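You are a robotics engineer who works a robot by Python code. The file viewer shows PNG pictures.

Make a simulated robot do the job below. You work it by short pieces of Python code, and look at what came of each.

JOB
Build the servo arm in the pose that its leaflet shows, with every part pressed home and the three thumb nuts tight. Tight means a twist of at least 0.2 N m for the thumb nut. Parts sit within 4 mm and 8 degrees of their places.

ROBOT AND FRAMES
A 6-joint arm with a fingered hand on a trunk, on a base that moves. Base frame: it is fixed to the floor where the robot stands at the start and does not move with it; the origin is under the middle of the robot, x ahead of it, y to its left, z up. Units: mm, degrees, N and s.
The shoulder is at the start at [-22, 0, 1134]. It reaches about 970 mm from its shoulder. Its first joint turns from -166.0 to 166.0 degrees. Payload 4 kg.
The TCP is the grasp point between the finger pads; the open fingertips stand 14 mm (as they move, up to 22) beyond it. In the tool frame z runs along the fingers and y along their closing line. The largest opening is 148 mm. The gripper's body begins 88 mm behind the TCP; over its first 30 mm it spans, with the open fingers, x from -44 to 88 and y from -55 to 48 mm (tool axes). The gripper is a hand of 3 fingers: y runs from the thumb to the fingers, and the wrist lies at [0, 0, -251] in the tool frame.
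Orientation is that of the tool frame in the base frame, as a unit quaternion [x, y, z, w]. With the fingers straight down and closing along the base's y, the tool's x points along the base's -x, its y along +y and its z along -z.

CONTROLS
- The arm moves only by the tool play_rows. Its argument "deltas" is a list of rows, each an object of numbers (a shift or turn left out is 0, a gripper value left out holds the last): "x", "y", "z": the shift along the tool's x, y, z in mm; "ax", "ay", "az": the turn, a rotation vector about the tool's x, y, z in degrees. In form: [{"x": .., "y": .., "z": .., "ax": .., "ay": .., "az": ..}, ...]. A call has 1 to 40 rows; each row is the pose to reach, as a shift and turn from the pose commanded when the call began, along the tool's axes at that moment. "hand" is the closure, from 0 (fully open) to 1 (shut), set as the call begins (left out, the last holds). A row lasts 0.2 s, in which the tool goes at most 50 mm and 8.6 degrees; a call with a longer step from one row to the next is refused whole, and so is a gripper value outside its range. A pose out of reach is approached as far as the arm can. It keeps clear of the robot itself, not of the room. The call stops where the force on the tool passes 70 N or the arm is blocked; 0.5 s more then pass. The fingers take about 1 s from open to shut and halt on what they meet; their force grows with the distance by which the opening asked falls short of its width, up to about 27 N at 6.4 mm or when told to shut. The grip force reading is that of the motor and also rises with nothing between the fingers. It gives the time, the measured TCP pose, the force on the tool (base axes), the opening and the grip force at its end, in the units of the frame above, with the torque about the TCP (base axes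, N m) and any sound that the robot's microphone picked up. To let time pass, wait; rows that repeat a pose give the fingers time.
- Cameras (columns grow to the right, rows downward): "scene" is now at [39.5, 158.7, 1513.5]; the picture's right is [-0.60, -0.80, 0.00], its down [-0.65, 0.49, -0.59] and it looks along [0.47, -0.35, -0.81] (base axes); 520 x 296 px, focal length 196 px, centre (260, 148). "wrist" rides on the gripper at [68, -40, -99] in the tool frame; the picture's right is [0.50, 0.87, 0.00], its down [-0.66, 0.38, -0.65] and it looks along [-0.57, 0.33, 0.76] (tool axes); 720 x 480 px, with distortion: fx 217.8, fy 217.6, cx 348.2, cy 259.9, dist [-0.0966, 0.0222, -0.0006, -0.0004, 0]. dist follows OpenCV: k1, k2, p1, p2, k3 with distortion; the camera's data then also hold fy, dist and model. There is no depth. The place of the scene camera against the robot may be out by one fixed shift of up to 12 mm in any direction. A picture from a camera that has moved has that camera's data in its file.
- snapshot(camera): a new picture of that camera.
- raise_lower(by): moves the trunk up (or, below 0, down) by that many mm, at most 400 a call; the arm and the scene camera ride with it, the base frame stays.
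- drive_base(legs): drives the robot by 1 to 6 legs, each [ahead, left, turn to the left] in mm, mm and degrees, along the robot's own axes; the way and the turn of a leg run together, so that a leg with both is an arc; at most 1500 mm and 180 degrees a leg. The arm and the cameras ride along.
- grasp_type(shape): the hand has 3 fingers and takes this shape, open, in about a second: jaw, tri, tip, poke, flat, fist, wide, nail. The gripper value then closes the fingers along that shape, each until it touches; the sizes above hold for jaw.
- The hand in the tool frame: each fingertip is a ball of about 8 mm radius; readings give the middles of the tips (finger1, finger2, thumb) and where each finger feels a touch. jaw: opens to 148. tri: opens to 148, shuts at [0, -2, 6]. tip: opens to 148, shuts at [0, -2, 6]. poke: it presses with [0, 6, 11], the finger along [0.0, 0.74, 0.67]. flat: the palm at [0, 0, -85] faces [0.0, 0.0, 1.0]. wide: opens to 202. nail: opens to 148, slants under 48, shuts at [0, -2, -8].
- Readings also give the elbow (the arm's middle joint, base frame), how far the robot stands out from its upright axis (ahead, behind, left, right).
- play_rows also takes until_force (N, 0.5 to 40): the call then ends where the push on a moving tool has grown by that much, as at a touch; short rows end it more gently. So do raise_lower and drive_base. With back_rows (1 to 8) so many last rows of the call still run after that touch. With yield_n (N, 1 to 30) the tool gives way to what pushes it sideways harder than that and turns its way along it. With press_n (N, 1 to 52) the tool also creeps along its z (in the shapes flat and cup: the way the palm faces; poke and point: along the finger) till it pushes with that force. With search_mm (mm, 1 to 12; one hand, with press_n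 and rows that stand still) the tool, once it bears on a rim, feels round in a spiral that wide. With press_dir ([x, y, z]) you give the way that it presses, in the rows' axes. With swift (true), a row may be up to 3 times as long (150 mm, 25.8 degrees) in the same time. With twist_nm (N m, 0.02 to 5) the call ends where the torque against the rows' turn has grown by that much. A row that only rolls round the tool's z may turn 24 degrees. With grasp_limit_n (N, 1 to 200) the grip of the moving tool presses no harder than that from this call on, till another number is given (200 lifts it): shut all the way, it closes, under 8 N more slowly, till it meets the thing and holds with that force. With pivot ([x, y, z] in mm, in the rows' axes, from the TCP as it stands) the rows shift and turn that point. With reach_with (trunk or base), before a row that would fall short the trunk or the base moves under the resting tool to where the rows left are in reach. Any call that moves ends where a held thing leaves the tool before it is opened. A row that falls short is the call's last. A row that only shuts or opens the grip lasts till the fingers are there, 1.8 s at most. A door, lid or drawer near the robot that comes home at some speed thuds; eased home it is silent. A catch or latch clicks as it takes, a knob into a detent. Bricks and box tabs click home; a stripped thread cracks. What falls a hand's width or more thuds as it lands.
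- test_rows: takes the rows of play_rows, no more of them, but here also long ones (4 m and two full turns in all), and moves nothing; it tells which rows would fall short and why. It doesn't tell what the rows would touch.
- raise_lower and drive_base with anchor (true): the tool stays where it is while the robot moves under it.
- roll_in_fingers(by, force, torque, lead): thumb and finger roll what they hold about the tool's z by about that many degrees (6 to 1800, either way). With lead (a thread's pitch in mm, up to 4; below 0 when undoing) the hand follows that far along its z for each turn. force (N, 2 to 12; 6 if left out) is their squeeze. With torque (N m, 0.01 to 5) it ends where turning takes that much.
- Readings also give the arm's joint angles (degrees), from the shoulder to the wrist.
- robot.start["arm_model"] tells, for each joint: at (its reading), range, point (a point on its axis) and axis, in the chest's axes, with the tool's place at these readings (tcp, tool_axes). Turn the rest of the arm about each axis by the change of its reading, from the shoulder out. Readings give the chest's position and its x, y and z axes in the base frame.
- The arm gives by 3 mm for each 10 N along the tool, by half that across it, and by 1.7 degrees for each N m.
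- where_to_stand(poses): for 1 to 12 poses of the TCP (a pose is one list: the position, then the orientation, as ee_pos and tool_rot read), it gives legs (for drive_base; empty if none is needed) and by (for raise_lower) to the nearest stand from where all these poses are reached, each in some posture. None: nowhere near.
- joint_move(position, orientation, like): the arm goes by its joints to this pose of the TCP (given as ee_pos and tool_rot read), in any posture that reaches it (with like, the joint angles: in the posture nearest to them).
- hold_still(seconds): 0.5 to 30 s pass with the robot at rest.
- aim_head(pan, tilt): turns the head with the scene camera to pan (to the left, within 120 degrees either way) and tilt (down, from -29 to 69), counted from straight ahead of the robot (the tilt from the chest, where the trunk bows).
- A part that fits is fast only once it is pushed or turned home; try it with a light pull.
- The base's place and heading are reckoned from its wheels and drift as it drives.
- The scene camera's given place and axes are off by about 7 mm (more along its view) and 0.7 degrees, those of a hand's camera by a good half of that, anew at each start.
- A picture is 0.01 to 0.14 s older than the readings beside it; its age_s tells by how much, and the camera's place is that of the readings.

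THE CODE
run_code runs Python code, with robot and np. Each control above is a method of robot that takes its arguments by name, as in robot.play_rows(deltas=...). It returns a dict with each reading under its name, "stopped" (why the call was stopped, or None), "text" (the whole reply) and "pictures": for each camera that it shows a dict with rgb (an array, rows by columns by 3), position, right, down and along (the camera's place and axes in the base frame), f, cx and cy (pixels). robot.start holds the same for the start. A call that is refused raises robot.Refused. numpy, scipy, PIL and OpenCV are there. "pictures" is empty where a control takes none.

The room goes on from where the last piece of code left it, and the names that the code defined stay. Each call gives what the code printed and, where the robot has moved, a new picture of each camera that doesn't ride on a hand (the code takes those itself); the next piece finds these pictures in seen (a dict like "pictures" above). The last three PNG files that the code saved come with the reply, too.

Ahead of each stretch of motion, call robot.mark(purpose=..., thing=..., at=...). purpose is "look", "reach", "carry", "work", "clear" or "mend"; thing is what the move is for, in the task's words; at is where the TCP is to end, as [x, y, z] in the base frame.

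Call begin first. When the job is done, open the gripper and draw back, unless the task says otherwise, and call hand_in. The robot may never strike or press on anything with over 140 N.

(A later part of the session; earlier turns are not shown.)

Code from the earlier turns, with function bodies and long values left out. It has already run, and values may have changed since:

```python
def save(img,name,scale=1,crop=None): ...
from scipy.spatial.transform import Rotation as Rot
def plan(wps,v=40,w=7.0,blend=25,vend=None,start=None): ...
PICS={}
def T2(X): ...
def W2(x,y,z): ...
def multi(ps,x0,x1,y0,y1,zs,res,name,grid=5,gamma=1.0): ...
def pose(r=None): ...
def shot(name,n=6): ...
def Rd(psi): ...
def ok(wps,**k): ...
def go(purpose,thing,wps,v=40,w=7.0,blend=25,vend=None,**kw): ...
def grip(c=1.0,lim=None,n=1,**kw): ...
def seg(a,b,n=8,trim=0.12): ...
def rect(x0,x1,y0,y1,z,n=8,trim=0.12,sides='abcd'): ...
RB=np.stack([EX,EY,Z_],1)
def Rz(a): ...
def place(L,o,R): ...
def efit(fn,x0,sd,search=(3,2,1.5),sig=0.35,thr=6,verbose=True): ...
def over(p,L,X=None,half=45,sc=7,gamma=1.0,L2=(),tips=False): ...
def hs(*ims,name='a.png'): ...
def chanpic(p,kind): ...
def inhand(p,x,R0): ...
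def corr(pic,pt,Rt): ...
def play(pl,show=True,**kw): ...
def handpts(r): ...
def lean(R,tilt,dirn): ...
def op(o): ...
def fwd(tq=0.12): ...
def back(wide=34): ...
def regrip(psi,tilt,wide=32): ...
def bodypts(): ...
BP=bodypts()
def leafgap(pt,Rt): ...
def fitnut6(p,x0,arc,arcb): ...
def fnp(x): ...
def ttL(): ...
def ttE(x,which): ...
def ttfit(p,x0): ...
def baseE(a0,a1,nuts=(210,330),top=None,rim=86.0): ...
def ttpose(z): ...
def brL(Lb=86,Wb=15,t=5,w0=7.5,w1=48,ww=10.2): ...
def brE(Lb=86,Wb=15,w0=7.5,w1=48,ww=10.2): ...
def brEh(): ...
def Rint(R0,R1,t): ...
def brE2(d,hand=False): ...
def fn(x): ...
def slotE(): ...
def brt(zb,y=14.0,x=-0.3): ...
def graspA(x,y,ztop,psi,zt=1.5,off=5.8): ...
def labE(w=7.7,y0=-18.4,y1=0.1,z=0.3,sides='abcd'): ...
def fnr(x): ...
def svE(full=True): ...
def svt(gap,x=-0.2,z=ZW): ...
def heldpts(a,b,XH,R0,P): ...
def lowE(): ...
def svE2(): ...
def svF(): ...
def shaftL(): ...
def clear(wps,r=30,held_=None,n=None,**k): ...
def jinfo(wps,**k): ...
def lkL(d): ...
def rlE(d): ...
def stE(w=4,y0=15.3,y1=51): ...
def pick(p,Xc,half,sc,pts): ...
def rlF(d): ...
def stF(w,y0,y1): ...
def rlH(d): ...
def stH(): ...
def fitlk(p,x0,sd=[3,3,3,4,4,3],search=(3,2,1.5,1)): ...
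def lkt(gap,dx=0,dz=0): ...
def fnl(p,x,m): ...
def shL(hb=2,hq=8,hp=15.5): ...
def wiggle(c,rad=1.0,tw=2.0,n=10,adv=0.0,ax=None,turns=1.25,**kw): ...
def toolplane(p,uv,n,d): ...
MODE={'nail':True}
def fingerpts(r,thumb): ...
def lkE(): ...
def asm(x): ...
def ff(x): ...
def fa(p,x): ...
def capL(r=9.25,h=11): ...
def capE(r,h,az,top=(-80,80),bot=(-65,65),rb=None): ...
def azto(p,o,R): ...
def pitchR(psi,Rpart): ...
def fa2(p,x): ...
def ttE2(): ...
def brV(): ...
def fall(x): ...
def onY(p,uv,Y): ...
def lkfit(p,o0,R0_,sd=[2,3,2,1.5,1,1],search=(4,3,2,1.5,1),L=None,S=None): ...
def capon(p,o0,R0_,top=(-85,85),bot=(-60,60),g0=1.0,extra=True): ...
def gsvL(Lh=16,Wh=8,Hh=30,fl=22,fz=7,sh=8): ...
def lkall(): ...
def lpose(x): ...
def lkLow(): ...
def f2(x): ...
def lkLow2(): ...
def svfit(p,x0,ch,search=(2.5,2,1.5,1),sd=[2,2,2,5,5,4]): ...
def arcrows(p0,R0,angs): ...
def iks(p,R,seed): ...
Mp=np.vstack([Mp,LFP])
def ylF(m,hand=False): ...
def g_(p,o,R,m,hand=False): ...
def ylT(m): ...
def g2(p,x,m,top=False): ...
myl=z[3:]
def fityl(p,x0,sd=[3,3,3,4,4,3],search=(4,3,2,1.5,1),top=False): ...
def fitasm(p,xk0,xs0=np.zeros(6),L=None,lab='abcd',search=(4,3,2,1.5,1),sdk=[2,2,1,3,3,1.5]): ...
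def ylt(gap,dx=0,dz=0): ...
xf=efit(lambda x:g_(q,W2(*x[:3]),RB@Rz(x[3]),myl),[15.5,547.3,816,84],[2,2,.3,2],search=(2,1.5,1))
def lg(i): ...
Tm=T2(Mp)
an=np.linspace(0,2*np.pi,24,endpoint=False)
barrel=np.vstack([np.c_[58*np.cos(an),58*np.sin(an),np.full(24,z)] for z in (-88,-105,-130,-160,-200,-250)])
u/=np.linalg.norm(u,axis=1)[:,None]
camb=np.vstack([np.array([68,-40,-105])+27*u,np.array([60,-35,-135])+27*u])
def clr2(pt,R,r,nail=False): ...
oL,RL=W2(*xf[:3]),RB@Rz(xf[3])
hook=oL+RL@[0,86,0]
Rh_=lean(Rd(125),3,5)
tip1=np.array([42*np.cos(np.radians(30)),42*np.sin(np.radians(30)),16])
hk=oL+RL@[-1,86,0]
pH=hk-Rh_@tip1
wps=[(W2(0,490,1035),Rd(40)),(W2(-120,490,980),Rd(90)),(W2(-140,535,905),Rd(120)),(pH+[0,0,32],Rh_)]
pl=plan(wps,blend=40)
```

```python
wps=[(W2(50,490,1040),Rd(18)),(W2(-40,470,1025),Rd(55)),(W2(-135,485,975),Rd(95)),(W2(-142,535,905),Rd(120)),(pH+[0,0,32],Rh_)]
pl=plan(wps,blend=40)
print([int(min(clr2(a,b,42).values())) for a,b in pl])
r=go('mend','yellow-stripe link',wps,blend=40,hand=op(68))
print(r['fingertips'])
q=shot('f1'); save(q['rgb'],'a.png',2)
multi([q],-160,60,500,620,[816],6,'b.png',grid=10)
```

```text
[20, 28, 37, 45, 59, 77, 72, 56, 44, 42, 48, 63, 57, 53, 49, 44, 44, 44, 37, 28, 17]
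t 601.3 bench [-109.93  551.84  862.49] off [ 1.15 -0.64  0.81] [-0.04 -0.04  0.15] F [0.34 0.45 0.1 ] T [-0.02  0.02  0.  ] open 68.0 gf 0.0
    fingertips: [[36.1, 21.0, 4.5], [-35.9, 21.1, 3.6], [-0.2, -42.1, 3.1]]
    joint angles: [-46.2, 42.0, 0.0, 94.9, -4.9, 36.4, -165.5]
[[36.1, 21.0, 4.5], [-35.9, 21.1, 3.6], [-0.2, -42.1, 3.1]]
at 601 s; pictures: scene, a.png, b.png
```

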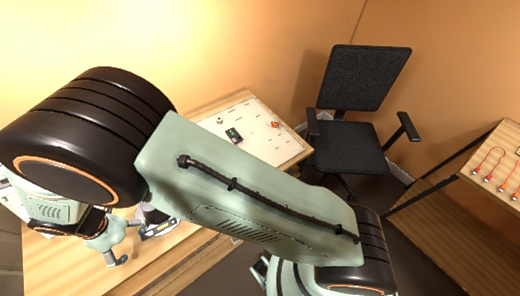

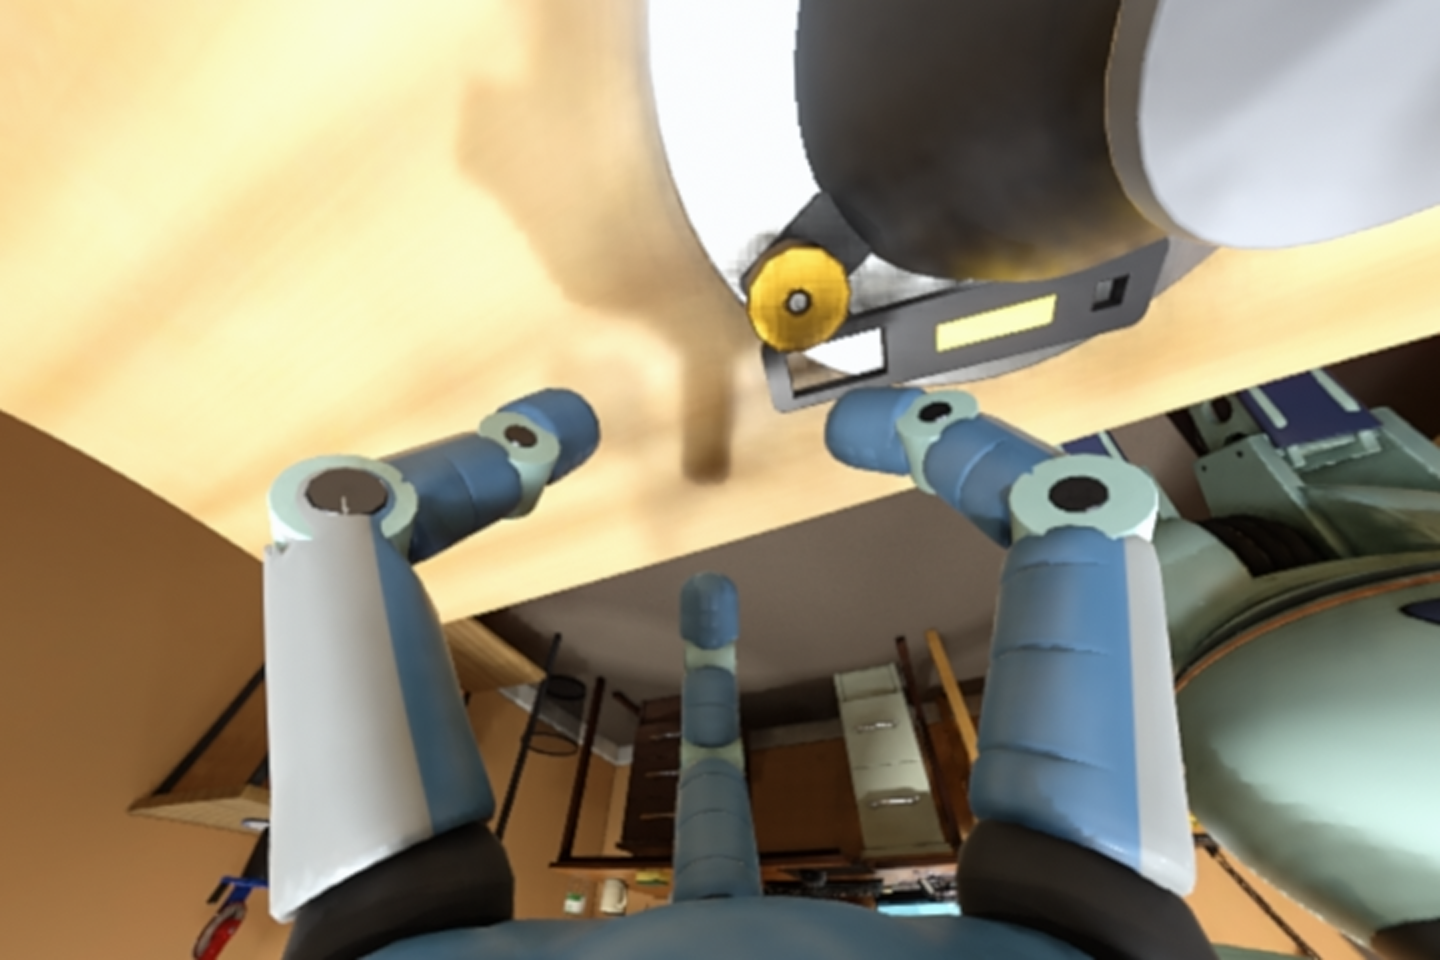

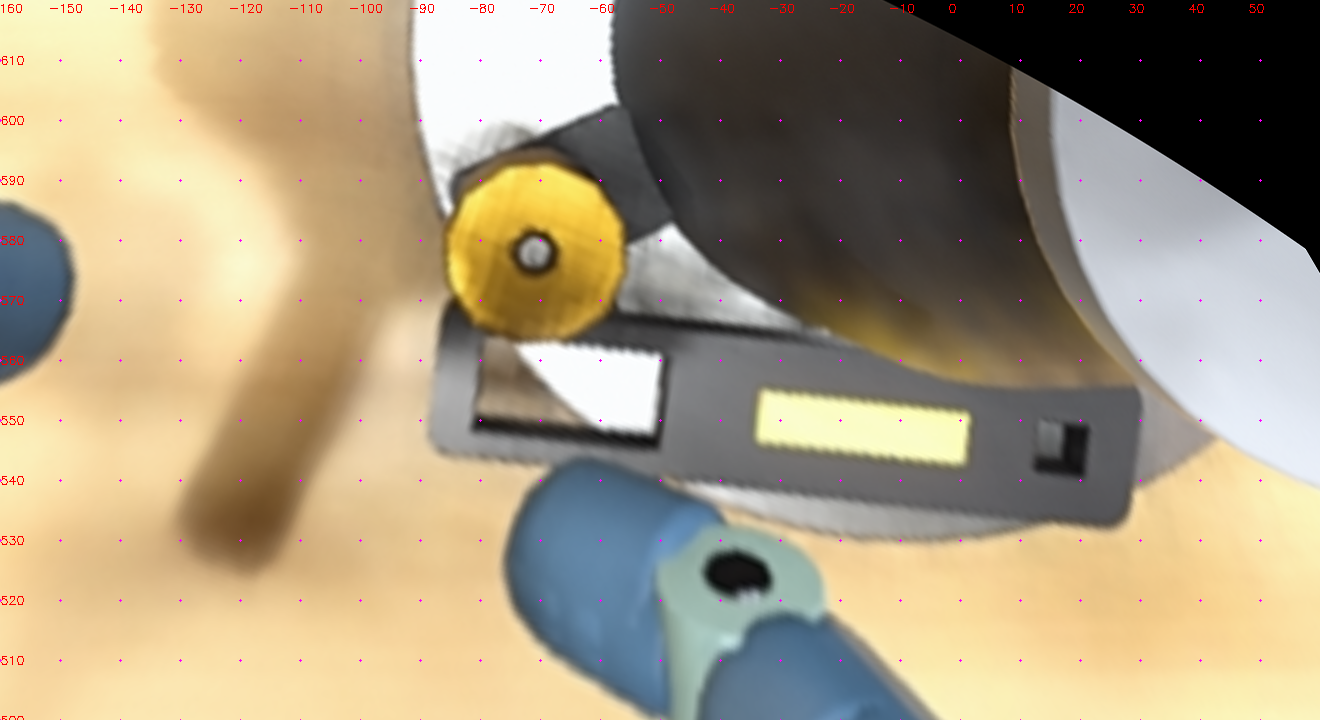

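```python
def topE(m=myl):
    Wf,Wn,e,Lt,w0,w1,ww,h,t,sw,s0,s1=m
    return [seg((-12.5,-8,-.3),(-12.5,40,-.3),10,0),seg((-12.5,84,-.3),(-12.5,100,-.3),5,0),seg((-9,-e,-.3),(6,-e,-.3),6,0),seg((-9,Lt,-.3),(6,Lt,-.3),6,0),seg((-6,w0,0),(6,w0,0),5,0),seg((ww,w0+2,0),(ww,w0+18,0),6,0),seg((-ww,w0+2,0),(-ww,w1-2,0),6,0)],rect(-sw,sw,s0,s1,.2,8,.12)
def gt(x):
    o=W2(*x[:3]);R=RB@Rot.from_rotvec([x[4],x[5],0],degrees=True).as_matrix()@Rz(x[3]);L,S=topE()
    return [(q,place(L,o,R)),(chanpic(q,'y'),place(S,o,R))]
x=efit(gt,[17,545,817,84,0,0],[3,3,3,2,1,1],search=(4,3,2,1.5,1))
o=W2(*x[:3]);R=RB@Rot.from_rotvec([x[4],x[5],0],degrees=True).as_matrix()@Rz(x[3])
hs(over(q,sum([l for _,l in gt(x)],[]),half=110,sc=6))
print(T2(o+R@[0,86,0]), T2(q['tcp']+q['R']@q['tips'][0]))
```

```text
fit [ 15.99 546.29 818.06  83.77  -0.8   -0.59] +- [0.08 0.13 0.15 0.14 0.53 0.21] n 71 / 76 rms px 0.24
[-69.5  555.61 817.04] [-68.45 555.09 855.85]
at 601 s; pictures: a.png
```

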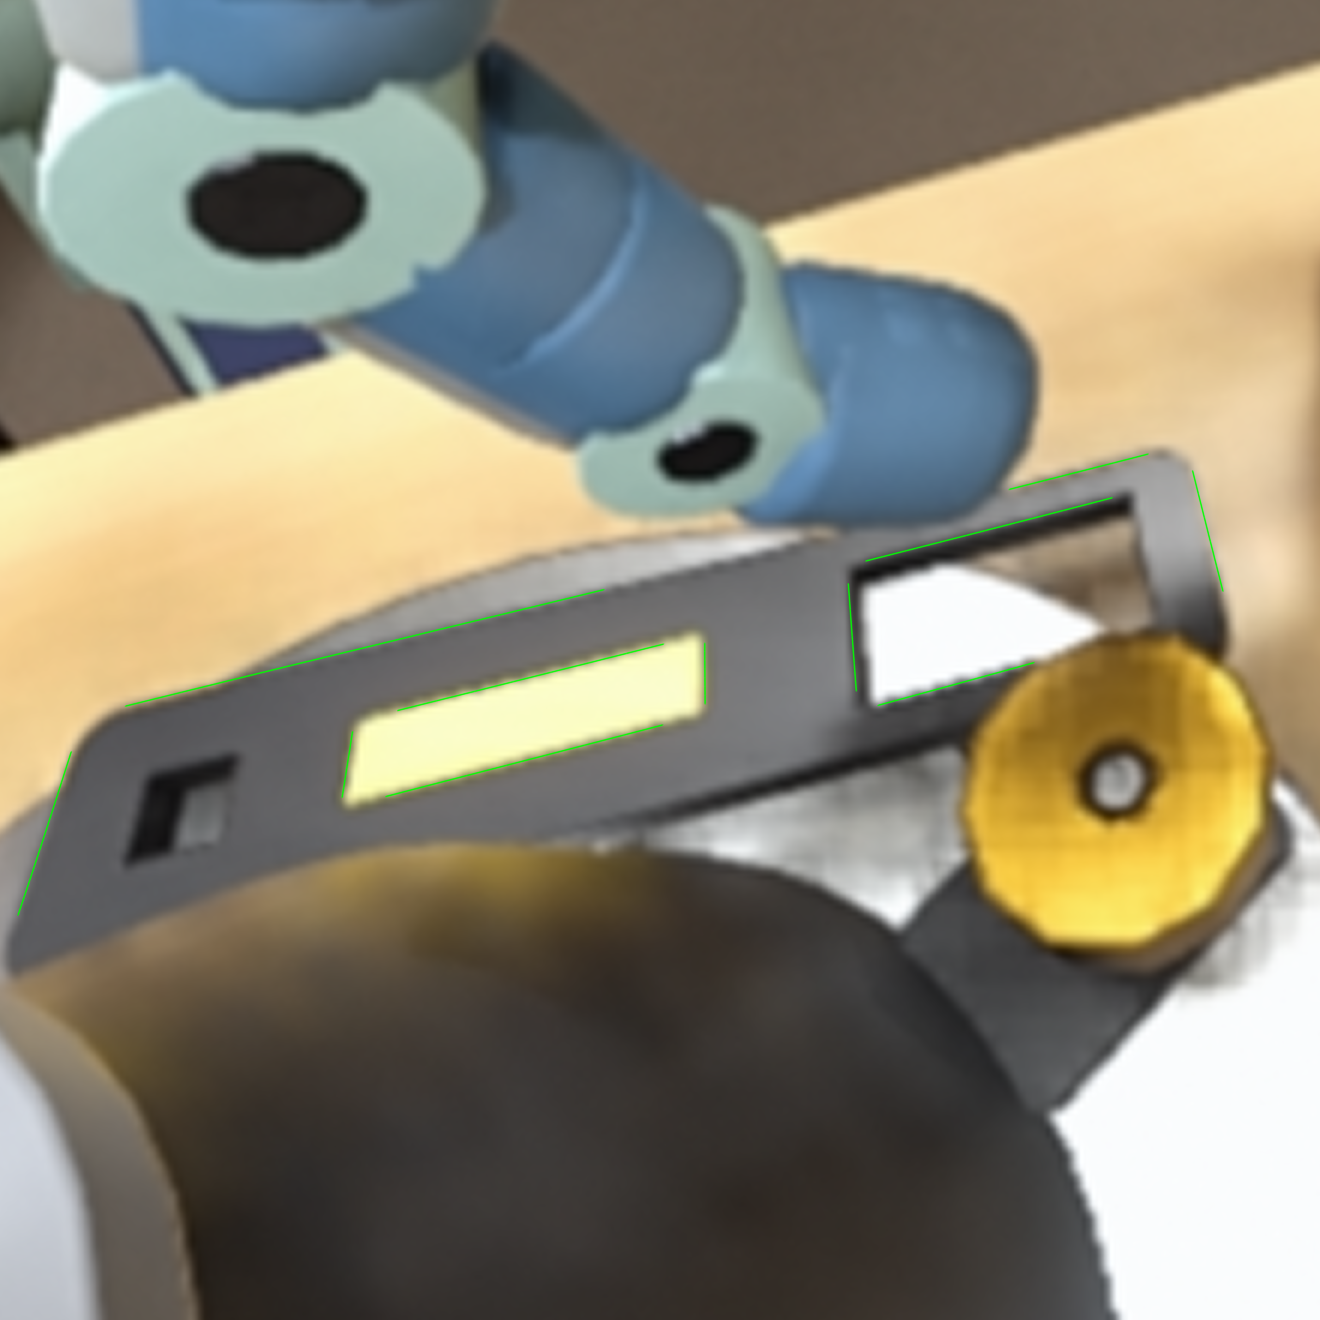

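```python
p0,R0=pose(); tgt=p0+W2(-1.5,0.3,-37)
robot.mark(purpose='mend',thing='yellow-stripe link',at=[float(v) for v in tgt])
pl=[(p0+(tgt-p0)*t,R0) for t in (0.15,0.3,0.45,0.58,0.69,0.78,0.86,0.93,1.0)]
r=play(pl,until_force=2.5)
q=shot('f2'); c=q['tcp']+q['R']@q['tips'][0]; print(T2(c))
hs(over(q,sum([l for _,l in gt(x)],[]),X=c,half=90,sc=7))
```

```text
t 603.5 bench [-110.55  552.46  824.45] off [ 2.03 -0.31 -0.22] [-0.03 -0.17  0.05] F [-0.21 -0.73  0.  ] T [0.02 0.   0.01] open 68.0 gf 0.1
    fingertips: [[36.0, 21.8, 2.6], [-35.9, 21.1, 3.6], [-0.2, -42.1, 3.1]]
    joint angles: [-45.9, 46.4, 0.0, 94.0, -5.4, 33.0, -165.1]
[-69.06 554.87 819.73]
at 603 s; pictures: scene, a.png
```

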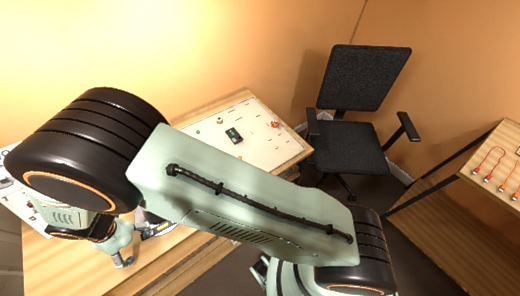

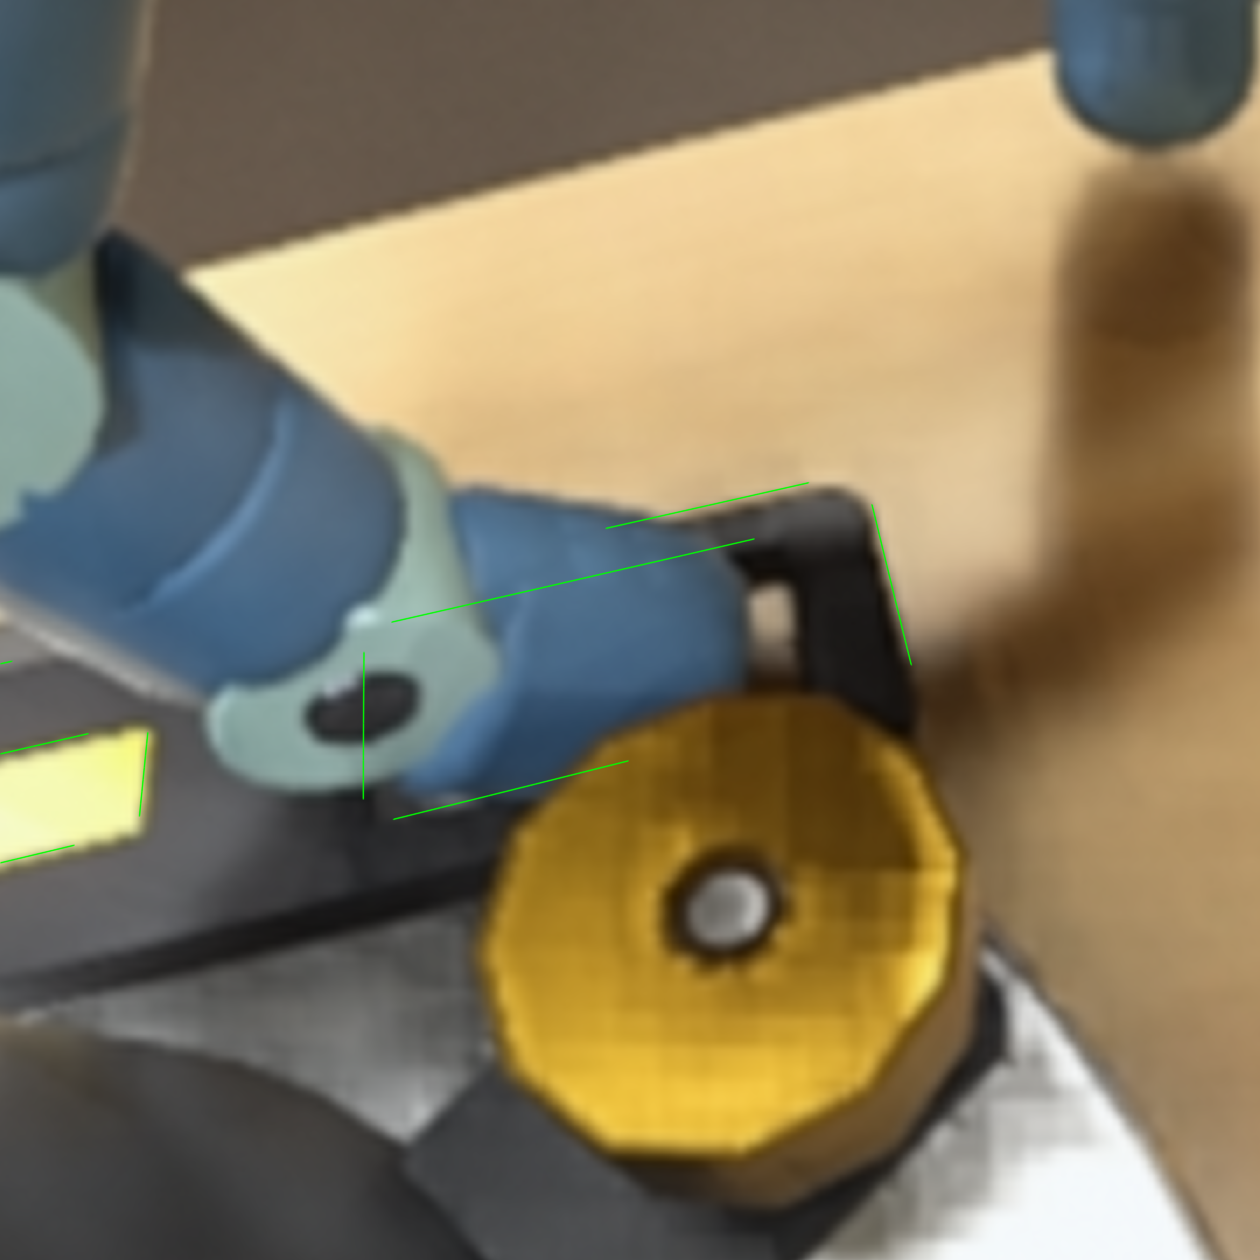

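```python
p0,R0=pose()
wps=[(p0+W2(-22,-0.5,0),R0),(p0+W2(-50,-3,-7.2),R0),(p0+W2(-147,-8,-7.2),R0)]
r=go('mend','yellow-stripe link',wps,v=8,blend=6,vend=4,until_force=4)
q=shot('f3'); c=q['tcp']+q['R']@q['tips'][0]; print(T2(c))
save(q['rgb'],'a.png',2)
multi([q],-260,-40,490,620,[807],6,'b.png',grid=10)
```

```text
t 610.0 bench [-258.7   543.92  817.63] off [ 0.88 -0.86  0.16] [-0.02 -0.13  0.08] F [-0.38  0.56  0.5 ] T [ 0.01 -0.04 -0.01] open 68.0 gf 0.1
    fingertips: [[36.0, 21.8, 2.6], [-35.9, 21.1, 3.6], [-0.2, -42.1, 3.1]]
    joint angles: [-55.5, 62.0, 0.0, 61.9, -5.2, 50.0, -156.8]
[-216.73  546.52  812.94]
at 610 s; pictures: scene, a.png, b.png
```

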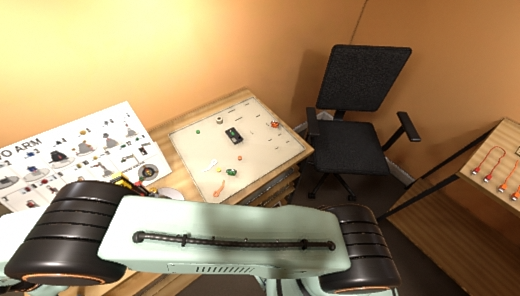

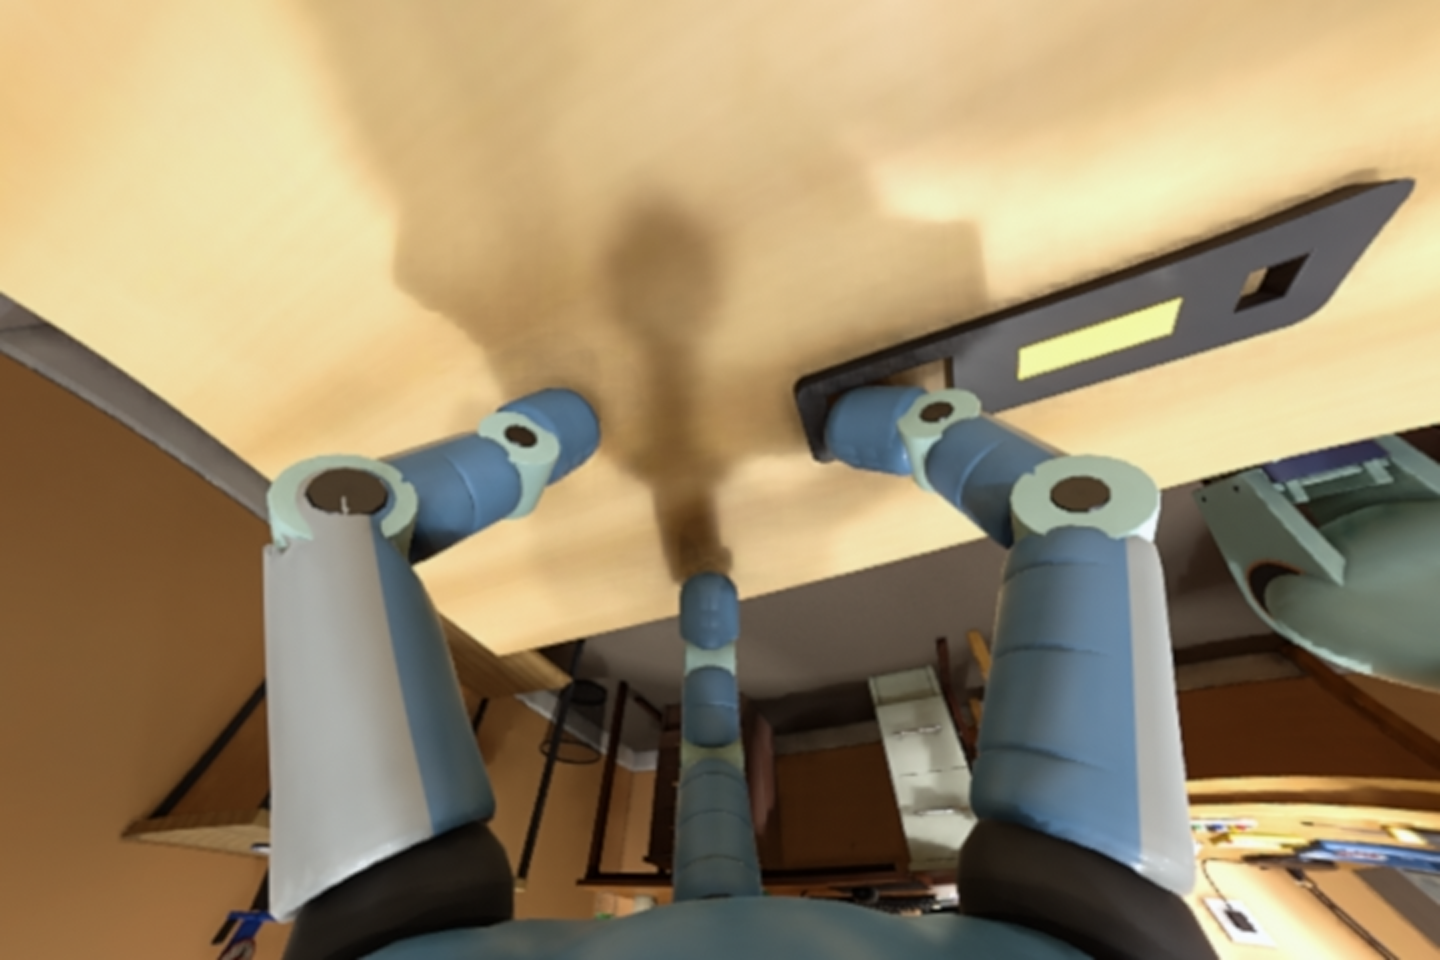

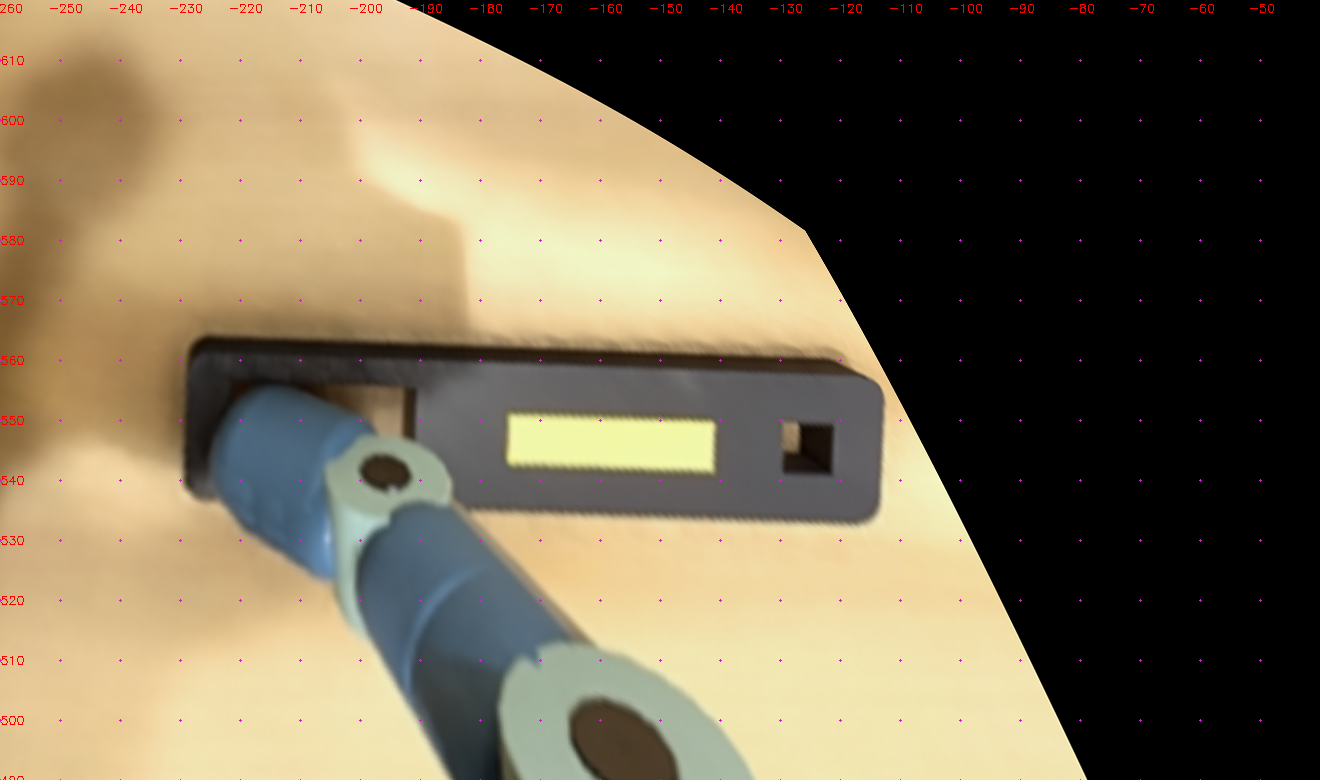

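```python
def topE2(m=myl):
    Wf,Wn,e,Lt,w0,w1,ww,h,t,sw,s0,s1=m
    return [seg((-12.5,-8,-.3),(-12.5,52,-.3),12,0),seg((-9,-e,-.3),(8,-e,-.3),6,0),seg((-6,Lt,-.3),(9,Lt,-.3),6,0),seg((12.5,0,-5.7),(12.5,98,-5.7),14,0)],rect(-sw,sw,s0,s1,.2,8,.12)
def gt(x,E=topE2):
    o=W2(*x[:3]);R=RB@Rot.from_rotvec([x[4],x[5],0],degrees=True).as_matrix()@Rz(x[3]);L,S=E()
    return [(q,place(L,o,R)),(chanpic(q,'y'),place(S,o,R))]
xb=efit(gt,[-125.5,545.3,807,88.2,0,0],[3,3,3,2,.5,.5],search=(4,3,2,1.5,1))
oL,RL=W2(*xb[:3]),RB@Rz(xb[3]); dirn=xb[3]+90
Rg=lean(Rd(dirn-180+120),3,dirn); pg=oL+RL@[0,5.3,0]; pg[2]=826
p0,R0=pose()
pl=[(p0+W2(1.5,0,2),R0),(p0+W2(4,0,9),R0),(p0+W2(8,0,20),R0)]
wps=[(p0+W2(20,0,30),R0),(pg+W2(-25,0,16),Rg),(pg,Rg)]
pl+=plan(wps,v=26,blend=14,start=pl[-1])
print(len(pl),[int(min(clr2(a,b,30,True).values())) for a,b in pl])
robot.mark(purpose='reach',thing='yellow-stripe link',at=[float(v) for v in pg])
r=play(pl[:3]); 
r=play(pl[3:],hand=op(41))
q=shot('f4'); save(q['rgb'],'a.png',2)
multi([q],-260,-40,490,620,[807],6,'b.png',grid=10)
```

```text
fit [-124.82  545.13  806.92   88.23    0.12   -0.47] +- [0.07 0.08 0.09 0.09 0.3  0.13] n 70 / 70 rms px 0.2
10 [101, 101, 102, 98, 85, 66, 47, 31, 21, 18]
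t 611.1 bench [-250.53  544.28  837.55] off [ 1.06 -0.49  0.07] [ 0.04 -0.07  0.08] F [0.06 0.31 0.  ] T [-0.01 -0.01  0.03] open 68.0 gf 0.0
    fingertips: [[36.0, 21.8, 2.6], [-35.9, 21.1, 3.6], [-0.2, -42.1, 3.1]]
    joint angles: [-55.2, 58.8, 0.0, 65.0, -5.2, 49.9, -157.1]
t 613.0 bench [-128.14  544.66  827.69] off [ 1.98 -0.63  1.69] [ 0.03 -0.13 -0.12] F [0.54 0.47 0.2 ] T [-0.04 -0.03  0.01] open 40.9 gf 0.2
    fingertips: [[24.6, 15.0, -8.3], [-24.0, 14.0, -8.6], [0.7, -28.3, -7.6]]
    joint angles: [-49.6, 49.3, 0.0, 87.4, -11.2, 41.7, -150.2]
at 613 s; pictures: scene, a.png, b.png
```

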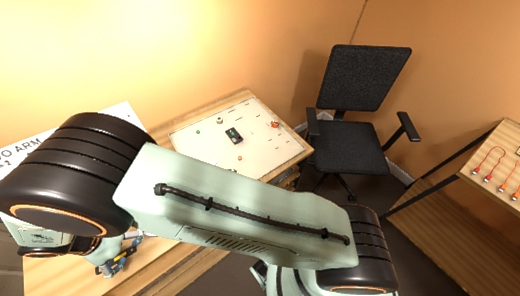

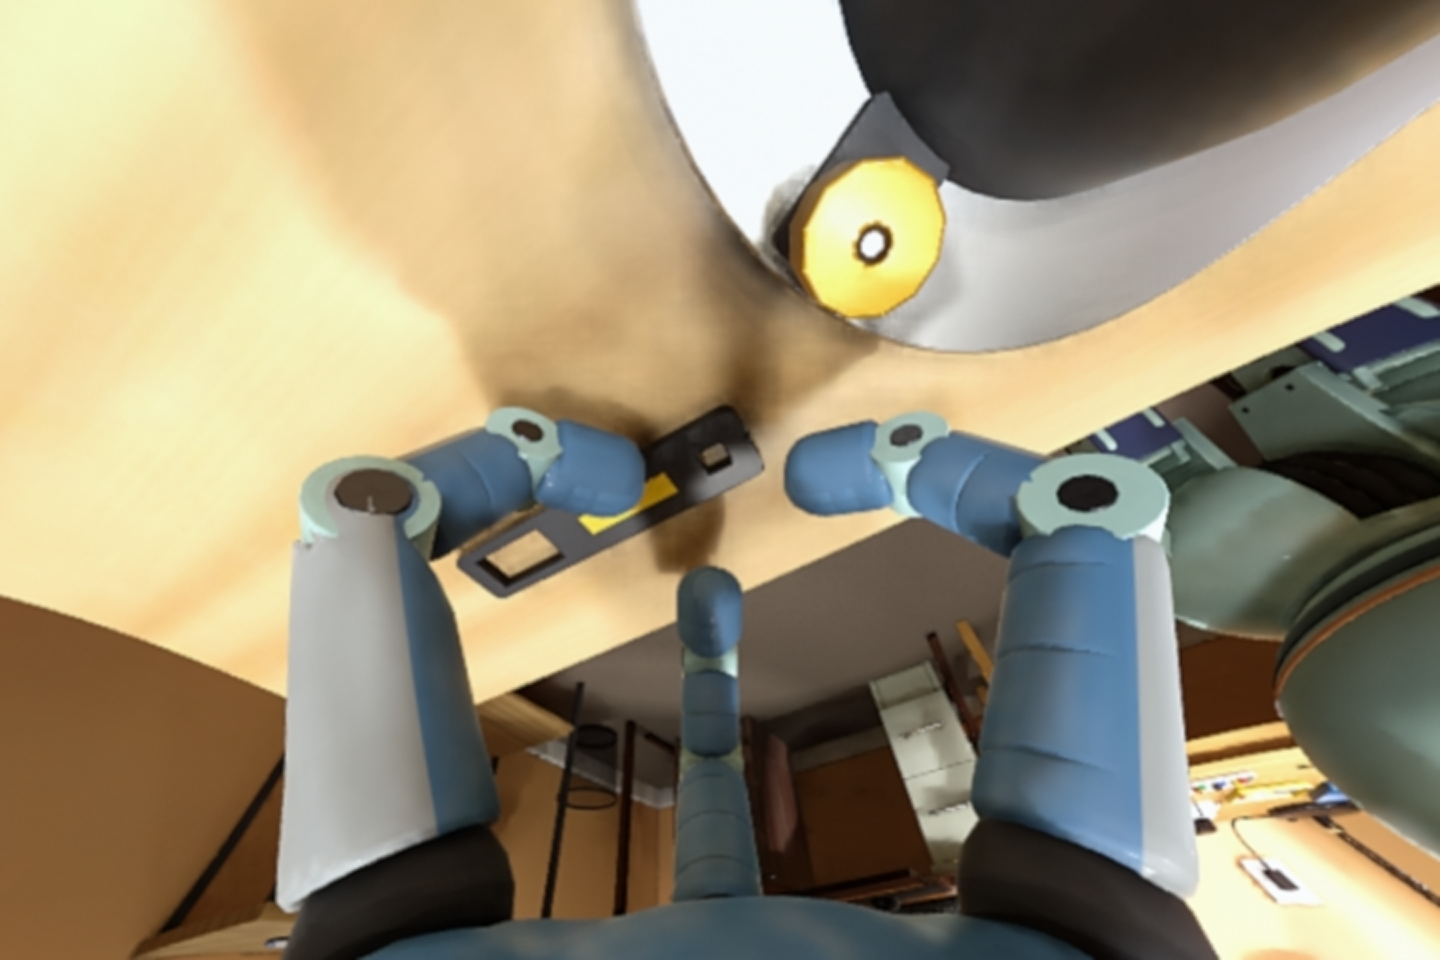

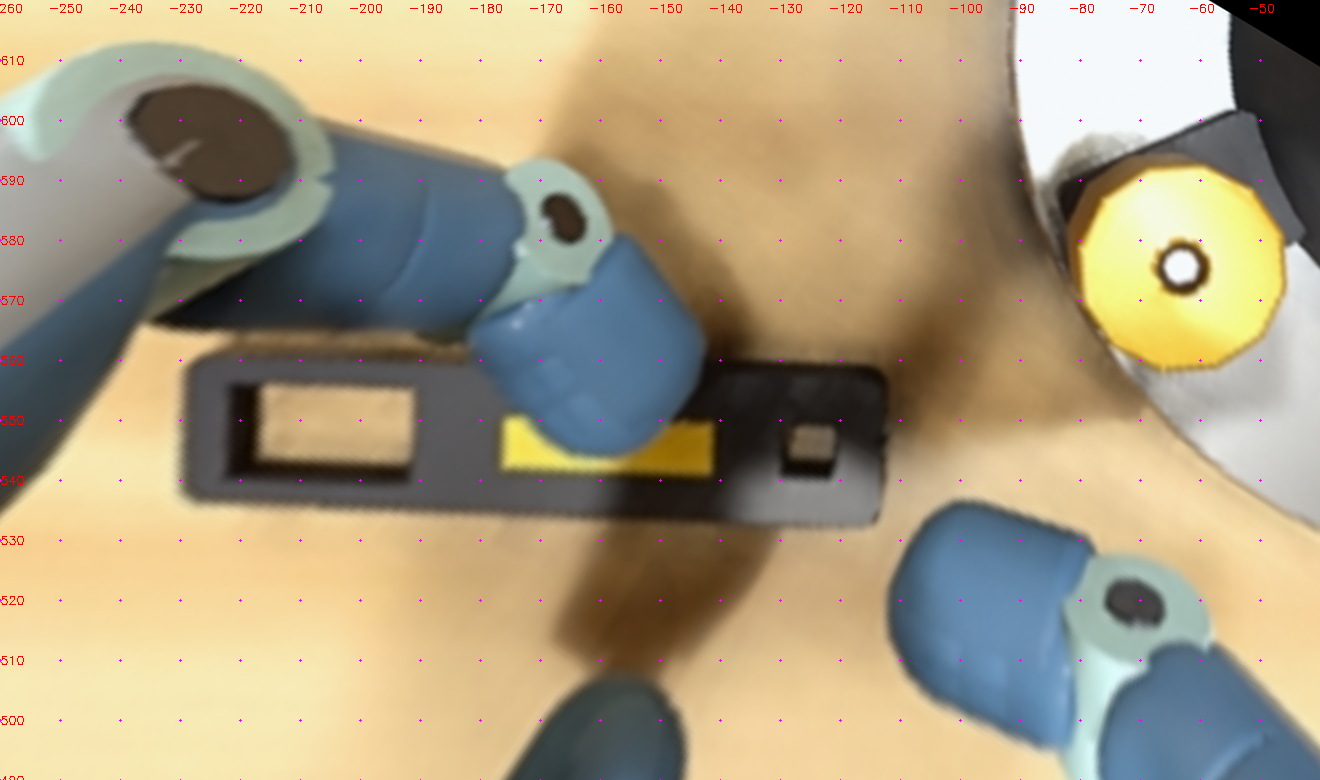

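```python
def topE3(m=myl):
    Wf,Wn,e,Lt,w0,w1,ww,h,t,sw,s0,s1=m
    return [seg((-12.5,-8,-.3),(-12.5,100,-.3),20,0),seg((-9,Lt,-.3),(9,Lt,-.3),6,0),seg((-9,-e,-.3),(9,-e,-.3),6,0),seg((-6,w0,0),(6,w0,0),5,0),seg((ww,w0+2,0),(ww,w1-8,0),6,0)],[seg((-sw,s0+2,.2),(-sw,s1-2,.2),8,0),seg((-3,s0,.2),(3,s0,.2),4,0),seg((-3,s1,.2),(3,s1,.2),4,0)]
xb2=efit(lambda x:gt(x,topE3),xb,[3,3,1,2,.3,.3],search=(3,2,1.5,1))
oL,RL=W2(*xb2[:3]),RB@Rz(xb2[3]); pg=oL+RL@[0,5.3,0]; pg[2]=798.5
pc,Rc=corr(q,pg,Rg); print(T2(pc),T2(pose()[0]),clr2(pg,Rg,29,True))
p0,R0=pose()
robot.mark(purpose='reach',thing='yellow-stripe link',at=[float(v) for v in pg])
pl=[]
for z in (822,817,812,808,805,803,801.5,800,798.5,797):
    a=pc.copy();a[2]=z; s=min(1,(826-z)/12); pl.append((np.r_[p0[:2]*(1-s)+a[:2]*s,z],Rc))
r=play(pl,until_force=3)
q=shot('f5'); 
hs(over(q,sum([l for _,l in gt(xb2,topE3)],[]),X=oL,half=70,sc=8))
```

```text
fit [-124.63  545.43  808.52   88.06    0.27   -0.39] +- [0.16 0.28 0.4  0.17 0.27 0.19] n 58 / 59 rms px 0.21
[-131.74  546.37  797.1 ] [-130.12  545.29  826.  ] {'fing': np.float64(9.0), 'barrel': np.float64(55.0), 'cam': np.float64(35.0)}
t 615.6 bench [-130.72  544.91  800.07] off [ 0.8  -1.77  0.38] [ 0.06 -0.24 -0.14] F [-0.35  0.36  0.  ] T [-0.03 -0.   -0.04] open 41.2 gf 0.0
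    fingertips: [[24.6, 15.0, -8.3], [-24.0, 14.0, -8.6], [0.1, -28.2, -9.5]]
    touch: [-, [-23.2, 9.0, 0.3], -]
    joint angles: [-49.5, 52.5, 0.0, 86.1, -11.6, 39.8, -149.9]
    stopped in row 10: the force on the tool changed by as much as was asked; the commanded pose now lies on the row's line, as far along as the tool got
at 616 s; pictures: scene, a.png
```

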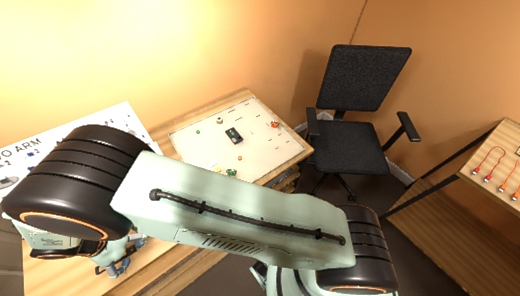

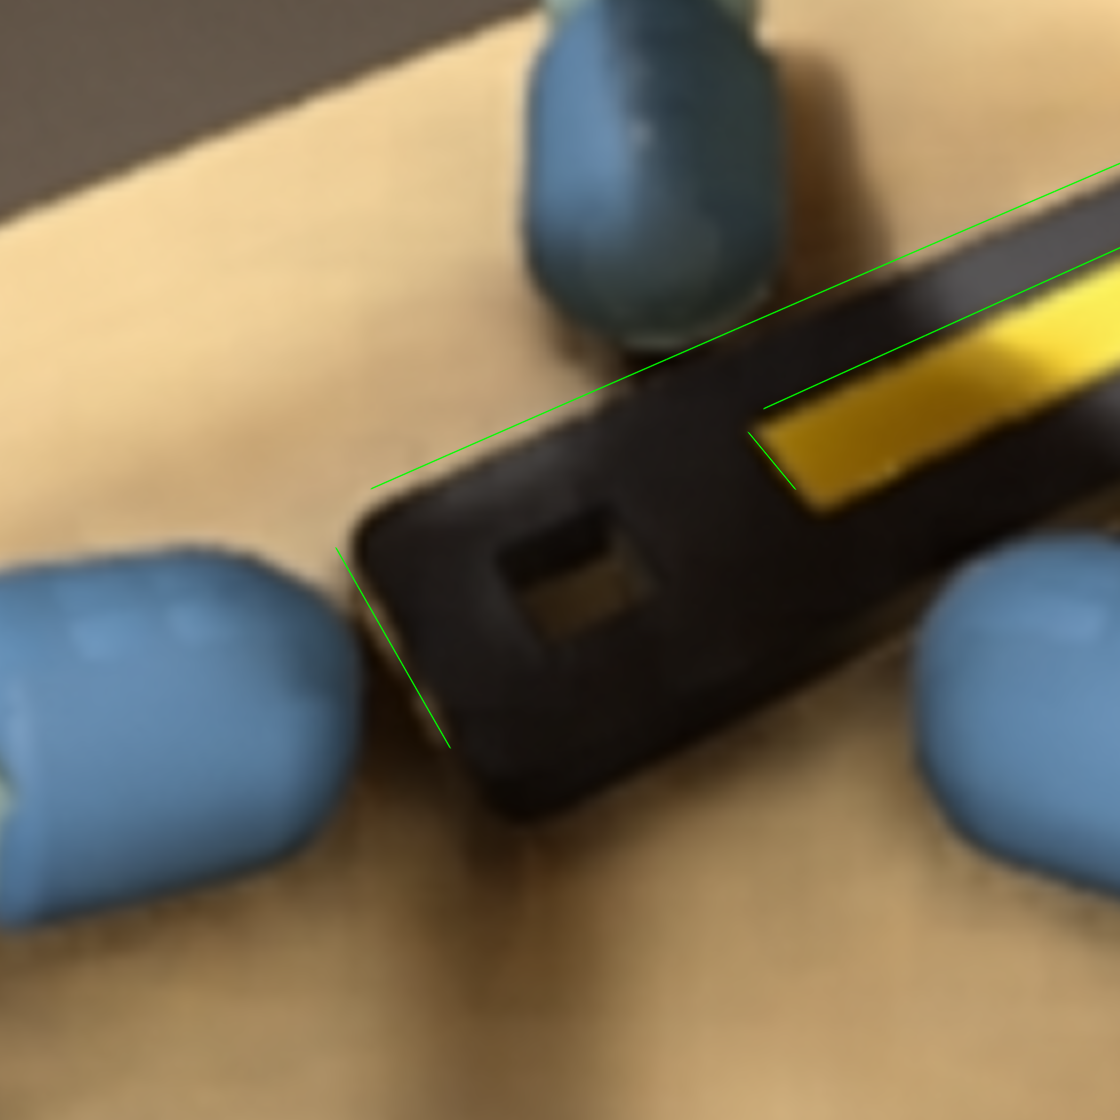

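```python
r=grip(1.0,lim=5,n=2,press_n=3)
q=shot('f6')
hs(over(q,sum([l for _,l in gt(xb2,topE3)],[]),X=oL,half=70,sc=8))
```

```text
t 617.5 bench [-131.15  545.01  799.45] off [ 0.05 -1.6   1.22] [ 0.13 -0.22 -0.15] F [-0.23  0.98  2.6 ] T [-0.01  0.02  0.04] open 29.3 gf 4.7
    mean force: [0.14, 0.16, 2.55]
    fingertips: [[19.0, 10.4, -8.8], [-19.0, 10.6, -8.8], [-0.7, -22.7, -8.8]]
    touch: [[13.6, 7.6, -4.7], [-16.9, 5.0, -2.8], [-4.6, -18.0, -3.3]]
    joint angles: [-49.5, 52.6, 0.0, 86.0, -11.7, 39.7, -149.8]
at 618 s; pictures: scene, a.png
```

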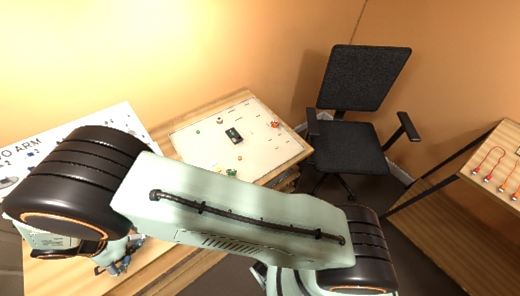

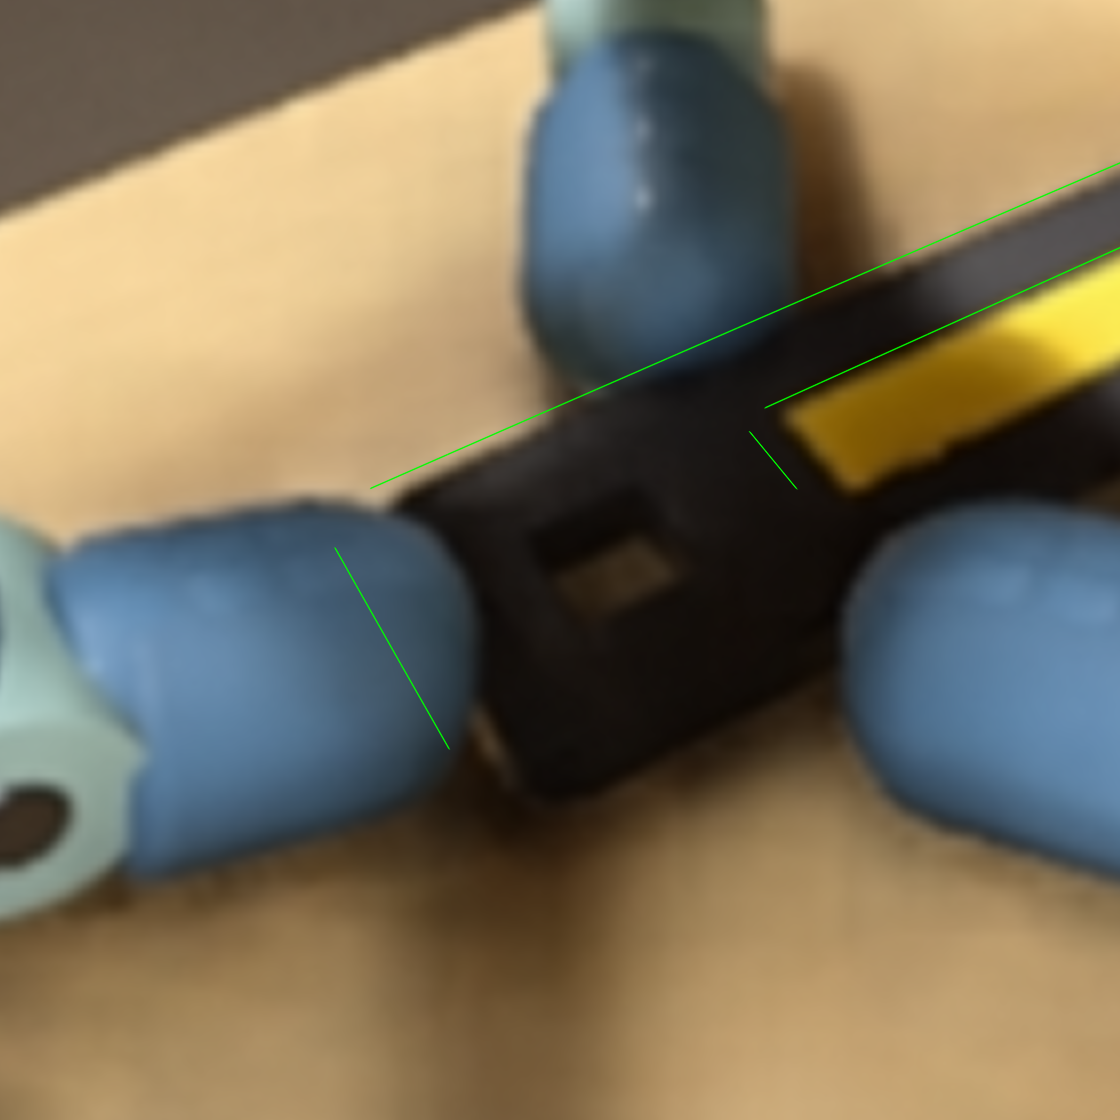

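```python
def ylH(m=myl):
    Wf,Wn,e,Lt,w0,w1,ww,h,t,sw,s0,s1=m
    L=[seg((-12.6,-7,-.4),(-12.6,0,-.4),4,0),seg((-12.6,26,-.4),(-12.6,100,-.4),18,0),seg((-9,Lt,-.3),(9,Lt,-.3),6,0),seg((-6,w0,0),(6,w0,0),5,0),seg((ww,w0+2,0),(ww,w1-8,0),6,0),seg((-ww,w0+2,-t),(-ww,w1-4,-t),6,0),
       seg((12.5,-8,-t),(12.5,0,-t),5,0),seg((h,-2.5,0),(h,2.5,0),4,0),seg((-h,-2.5,-t),(-h,2.5,-t),4,0)]
    return L,[seg((-sw,s0+2,.2),(-sw,s1-2,.2),8,0),seg((sw,s0+1,.2),(sw,s0+6,.2),3,0),seg((sw,s1-8,.2),(sw,s1-1,.2),3,0),seg((-3,s0,.2),(3,s0,.2),4,0),seg((-3,s1,.2),(3,s1,.2),4,0)]
q6=PICS['f6']
R_y2=q6['R'].T@RL
def gh(p,x):
    o,R=inhand(p,x,R_y2);L,S=ylH(); return [(p,place(L,o,R)),(chanpic(p,'y'),place(S,o,R))]
def fith(p,x0,sd=[3,3,2,3,3,3],search=(4,3,2,1.5,1)):
    x=efit(lambda x:gh(p,x),x0,sd,search=search); print('  pitch,roll,yaw',R_y2.T@x[3:]); return x
o0=oL+RL@[0,2,0];o0[2]=805.3
xh6=fith(q6,np.r_[q6['R'].T@(o0-q6['tcp']),0,0,0],sd=[3,3,.5,.5,.5,2])
print(T2(inhand(q6,xh6,R_y2)[0]))
p0,R0=pose()
robot.mark(purpose='carry',thing='yellow-stripe link',at=[float(v) for v in p0+[0,0,28]])
r=play([(p0+[0,0,z],R0) for z in (1,4,10,17,24,28)],grasp_limit_n=8)
q=shot('f7'); xh7=fith(q,xh6)
hs(over(q6,sum([l for _,l in gh(q6,xh6)],[]),half=95,sc=5),over(q,sum([l for _,l in gh(q,xh7)],[]),half=95,sc=5))
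```

```text
fit [ 2.09  1.76 -6.23 -0.04 -0.19  0.04] +- [0.29 0.14 0.33 0.26 0.27 0.18] n 72 / 80 rms px 0.14
  pitch,roll,yaw [ 0.15  0.12 -0.05]
[-128.59  544.67  805.87]
t 619.2 bench [-130.07  545.61  826.41] off [ 1.13 -1.    0.17] [ 0.12 -0.35 -0.18] F [-0.83  0.19  0.1 ] T [ 0.03 -0.03  0.02] open 28.0 gf 6.0
    fingertips: [[17.0, 9.3, -8.6], [-17.5, 11.4, -8.5], [-0.7, -22.7, -8.8]]
    touch: [[12.1, 7.2, -2.8], [-16.2, 4.3, -2.1], [-5.6, -17.6, -2.3]]
    joint angles: [-49.7, 49.6, 0.0, 86.8, -11.2, 42.0, -150.2]
fit [ 1.    1.01 -5.09  1.01 -1.51 -0.27] +- [0.46 0.23 0.56 0.32 0.44 0.25] n 72 / 80 rms px 0.15
  pitch,roll,yaw [ 1.81 -0.1   0.28]
at 619 s; pictures: scene, a.png
```

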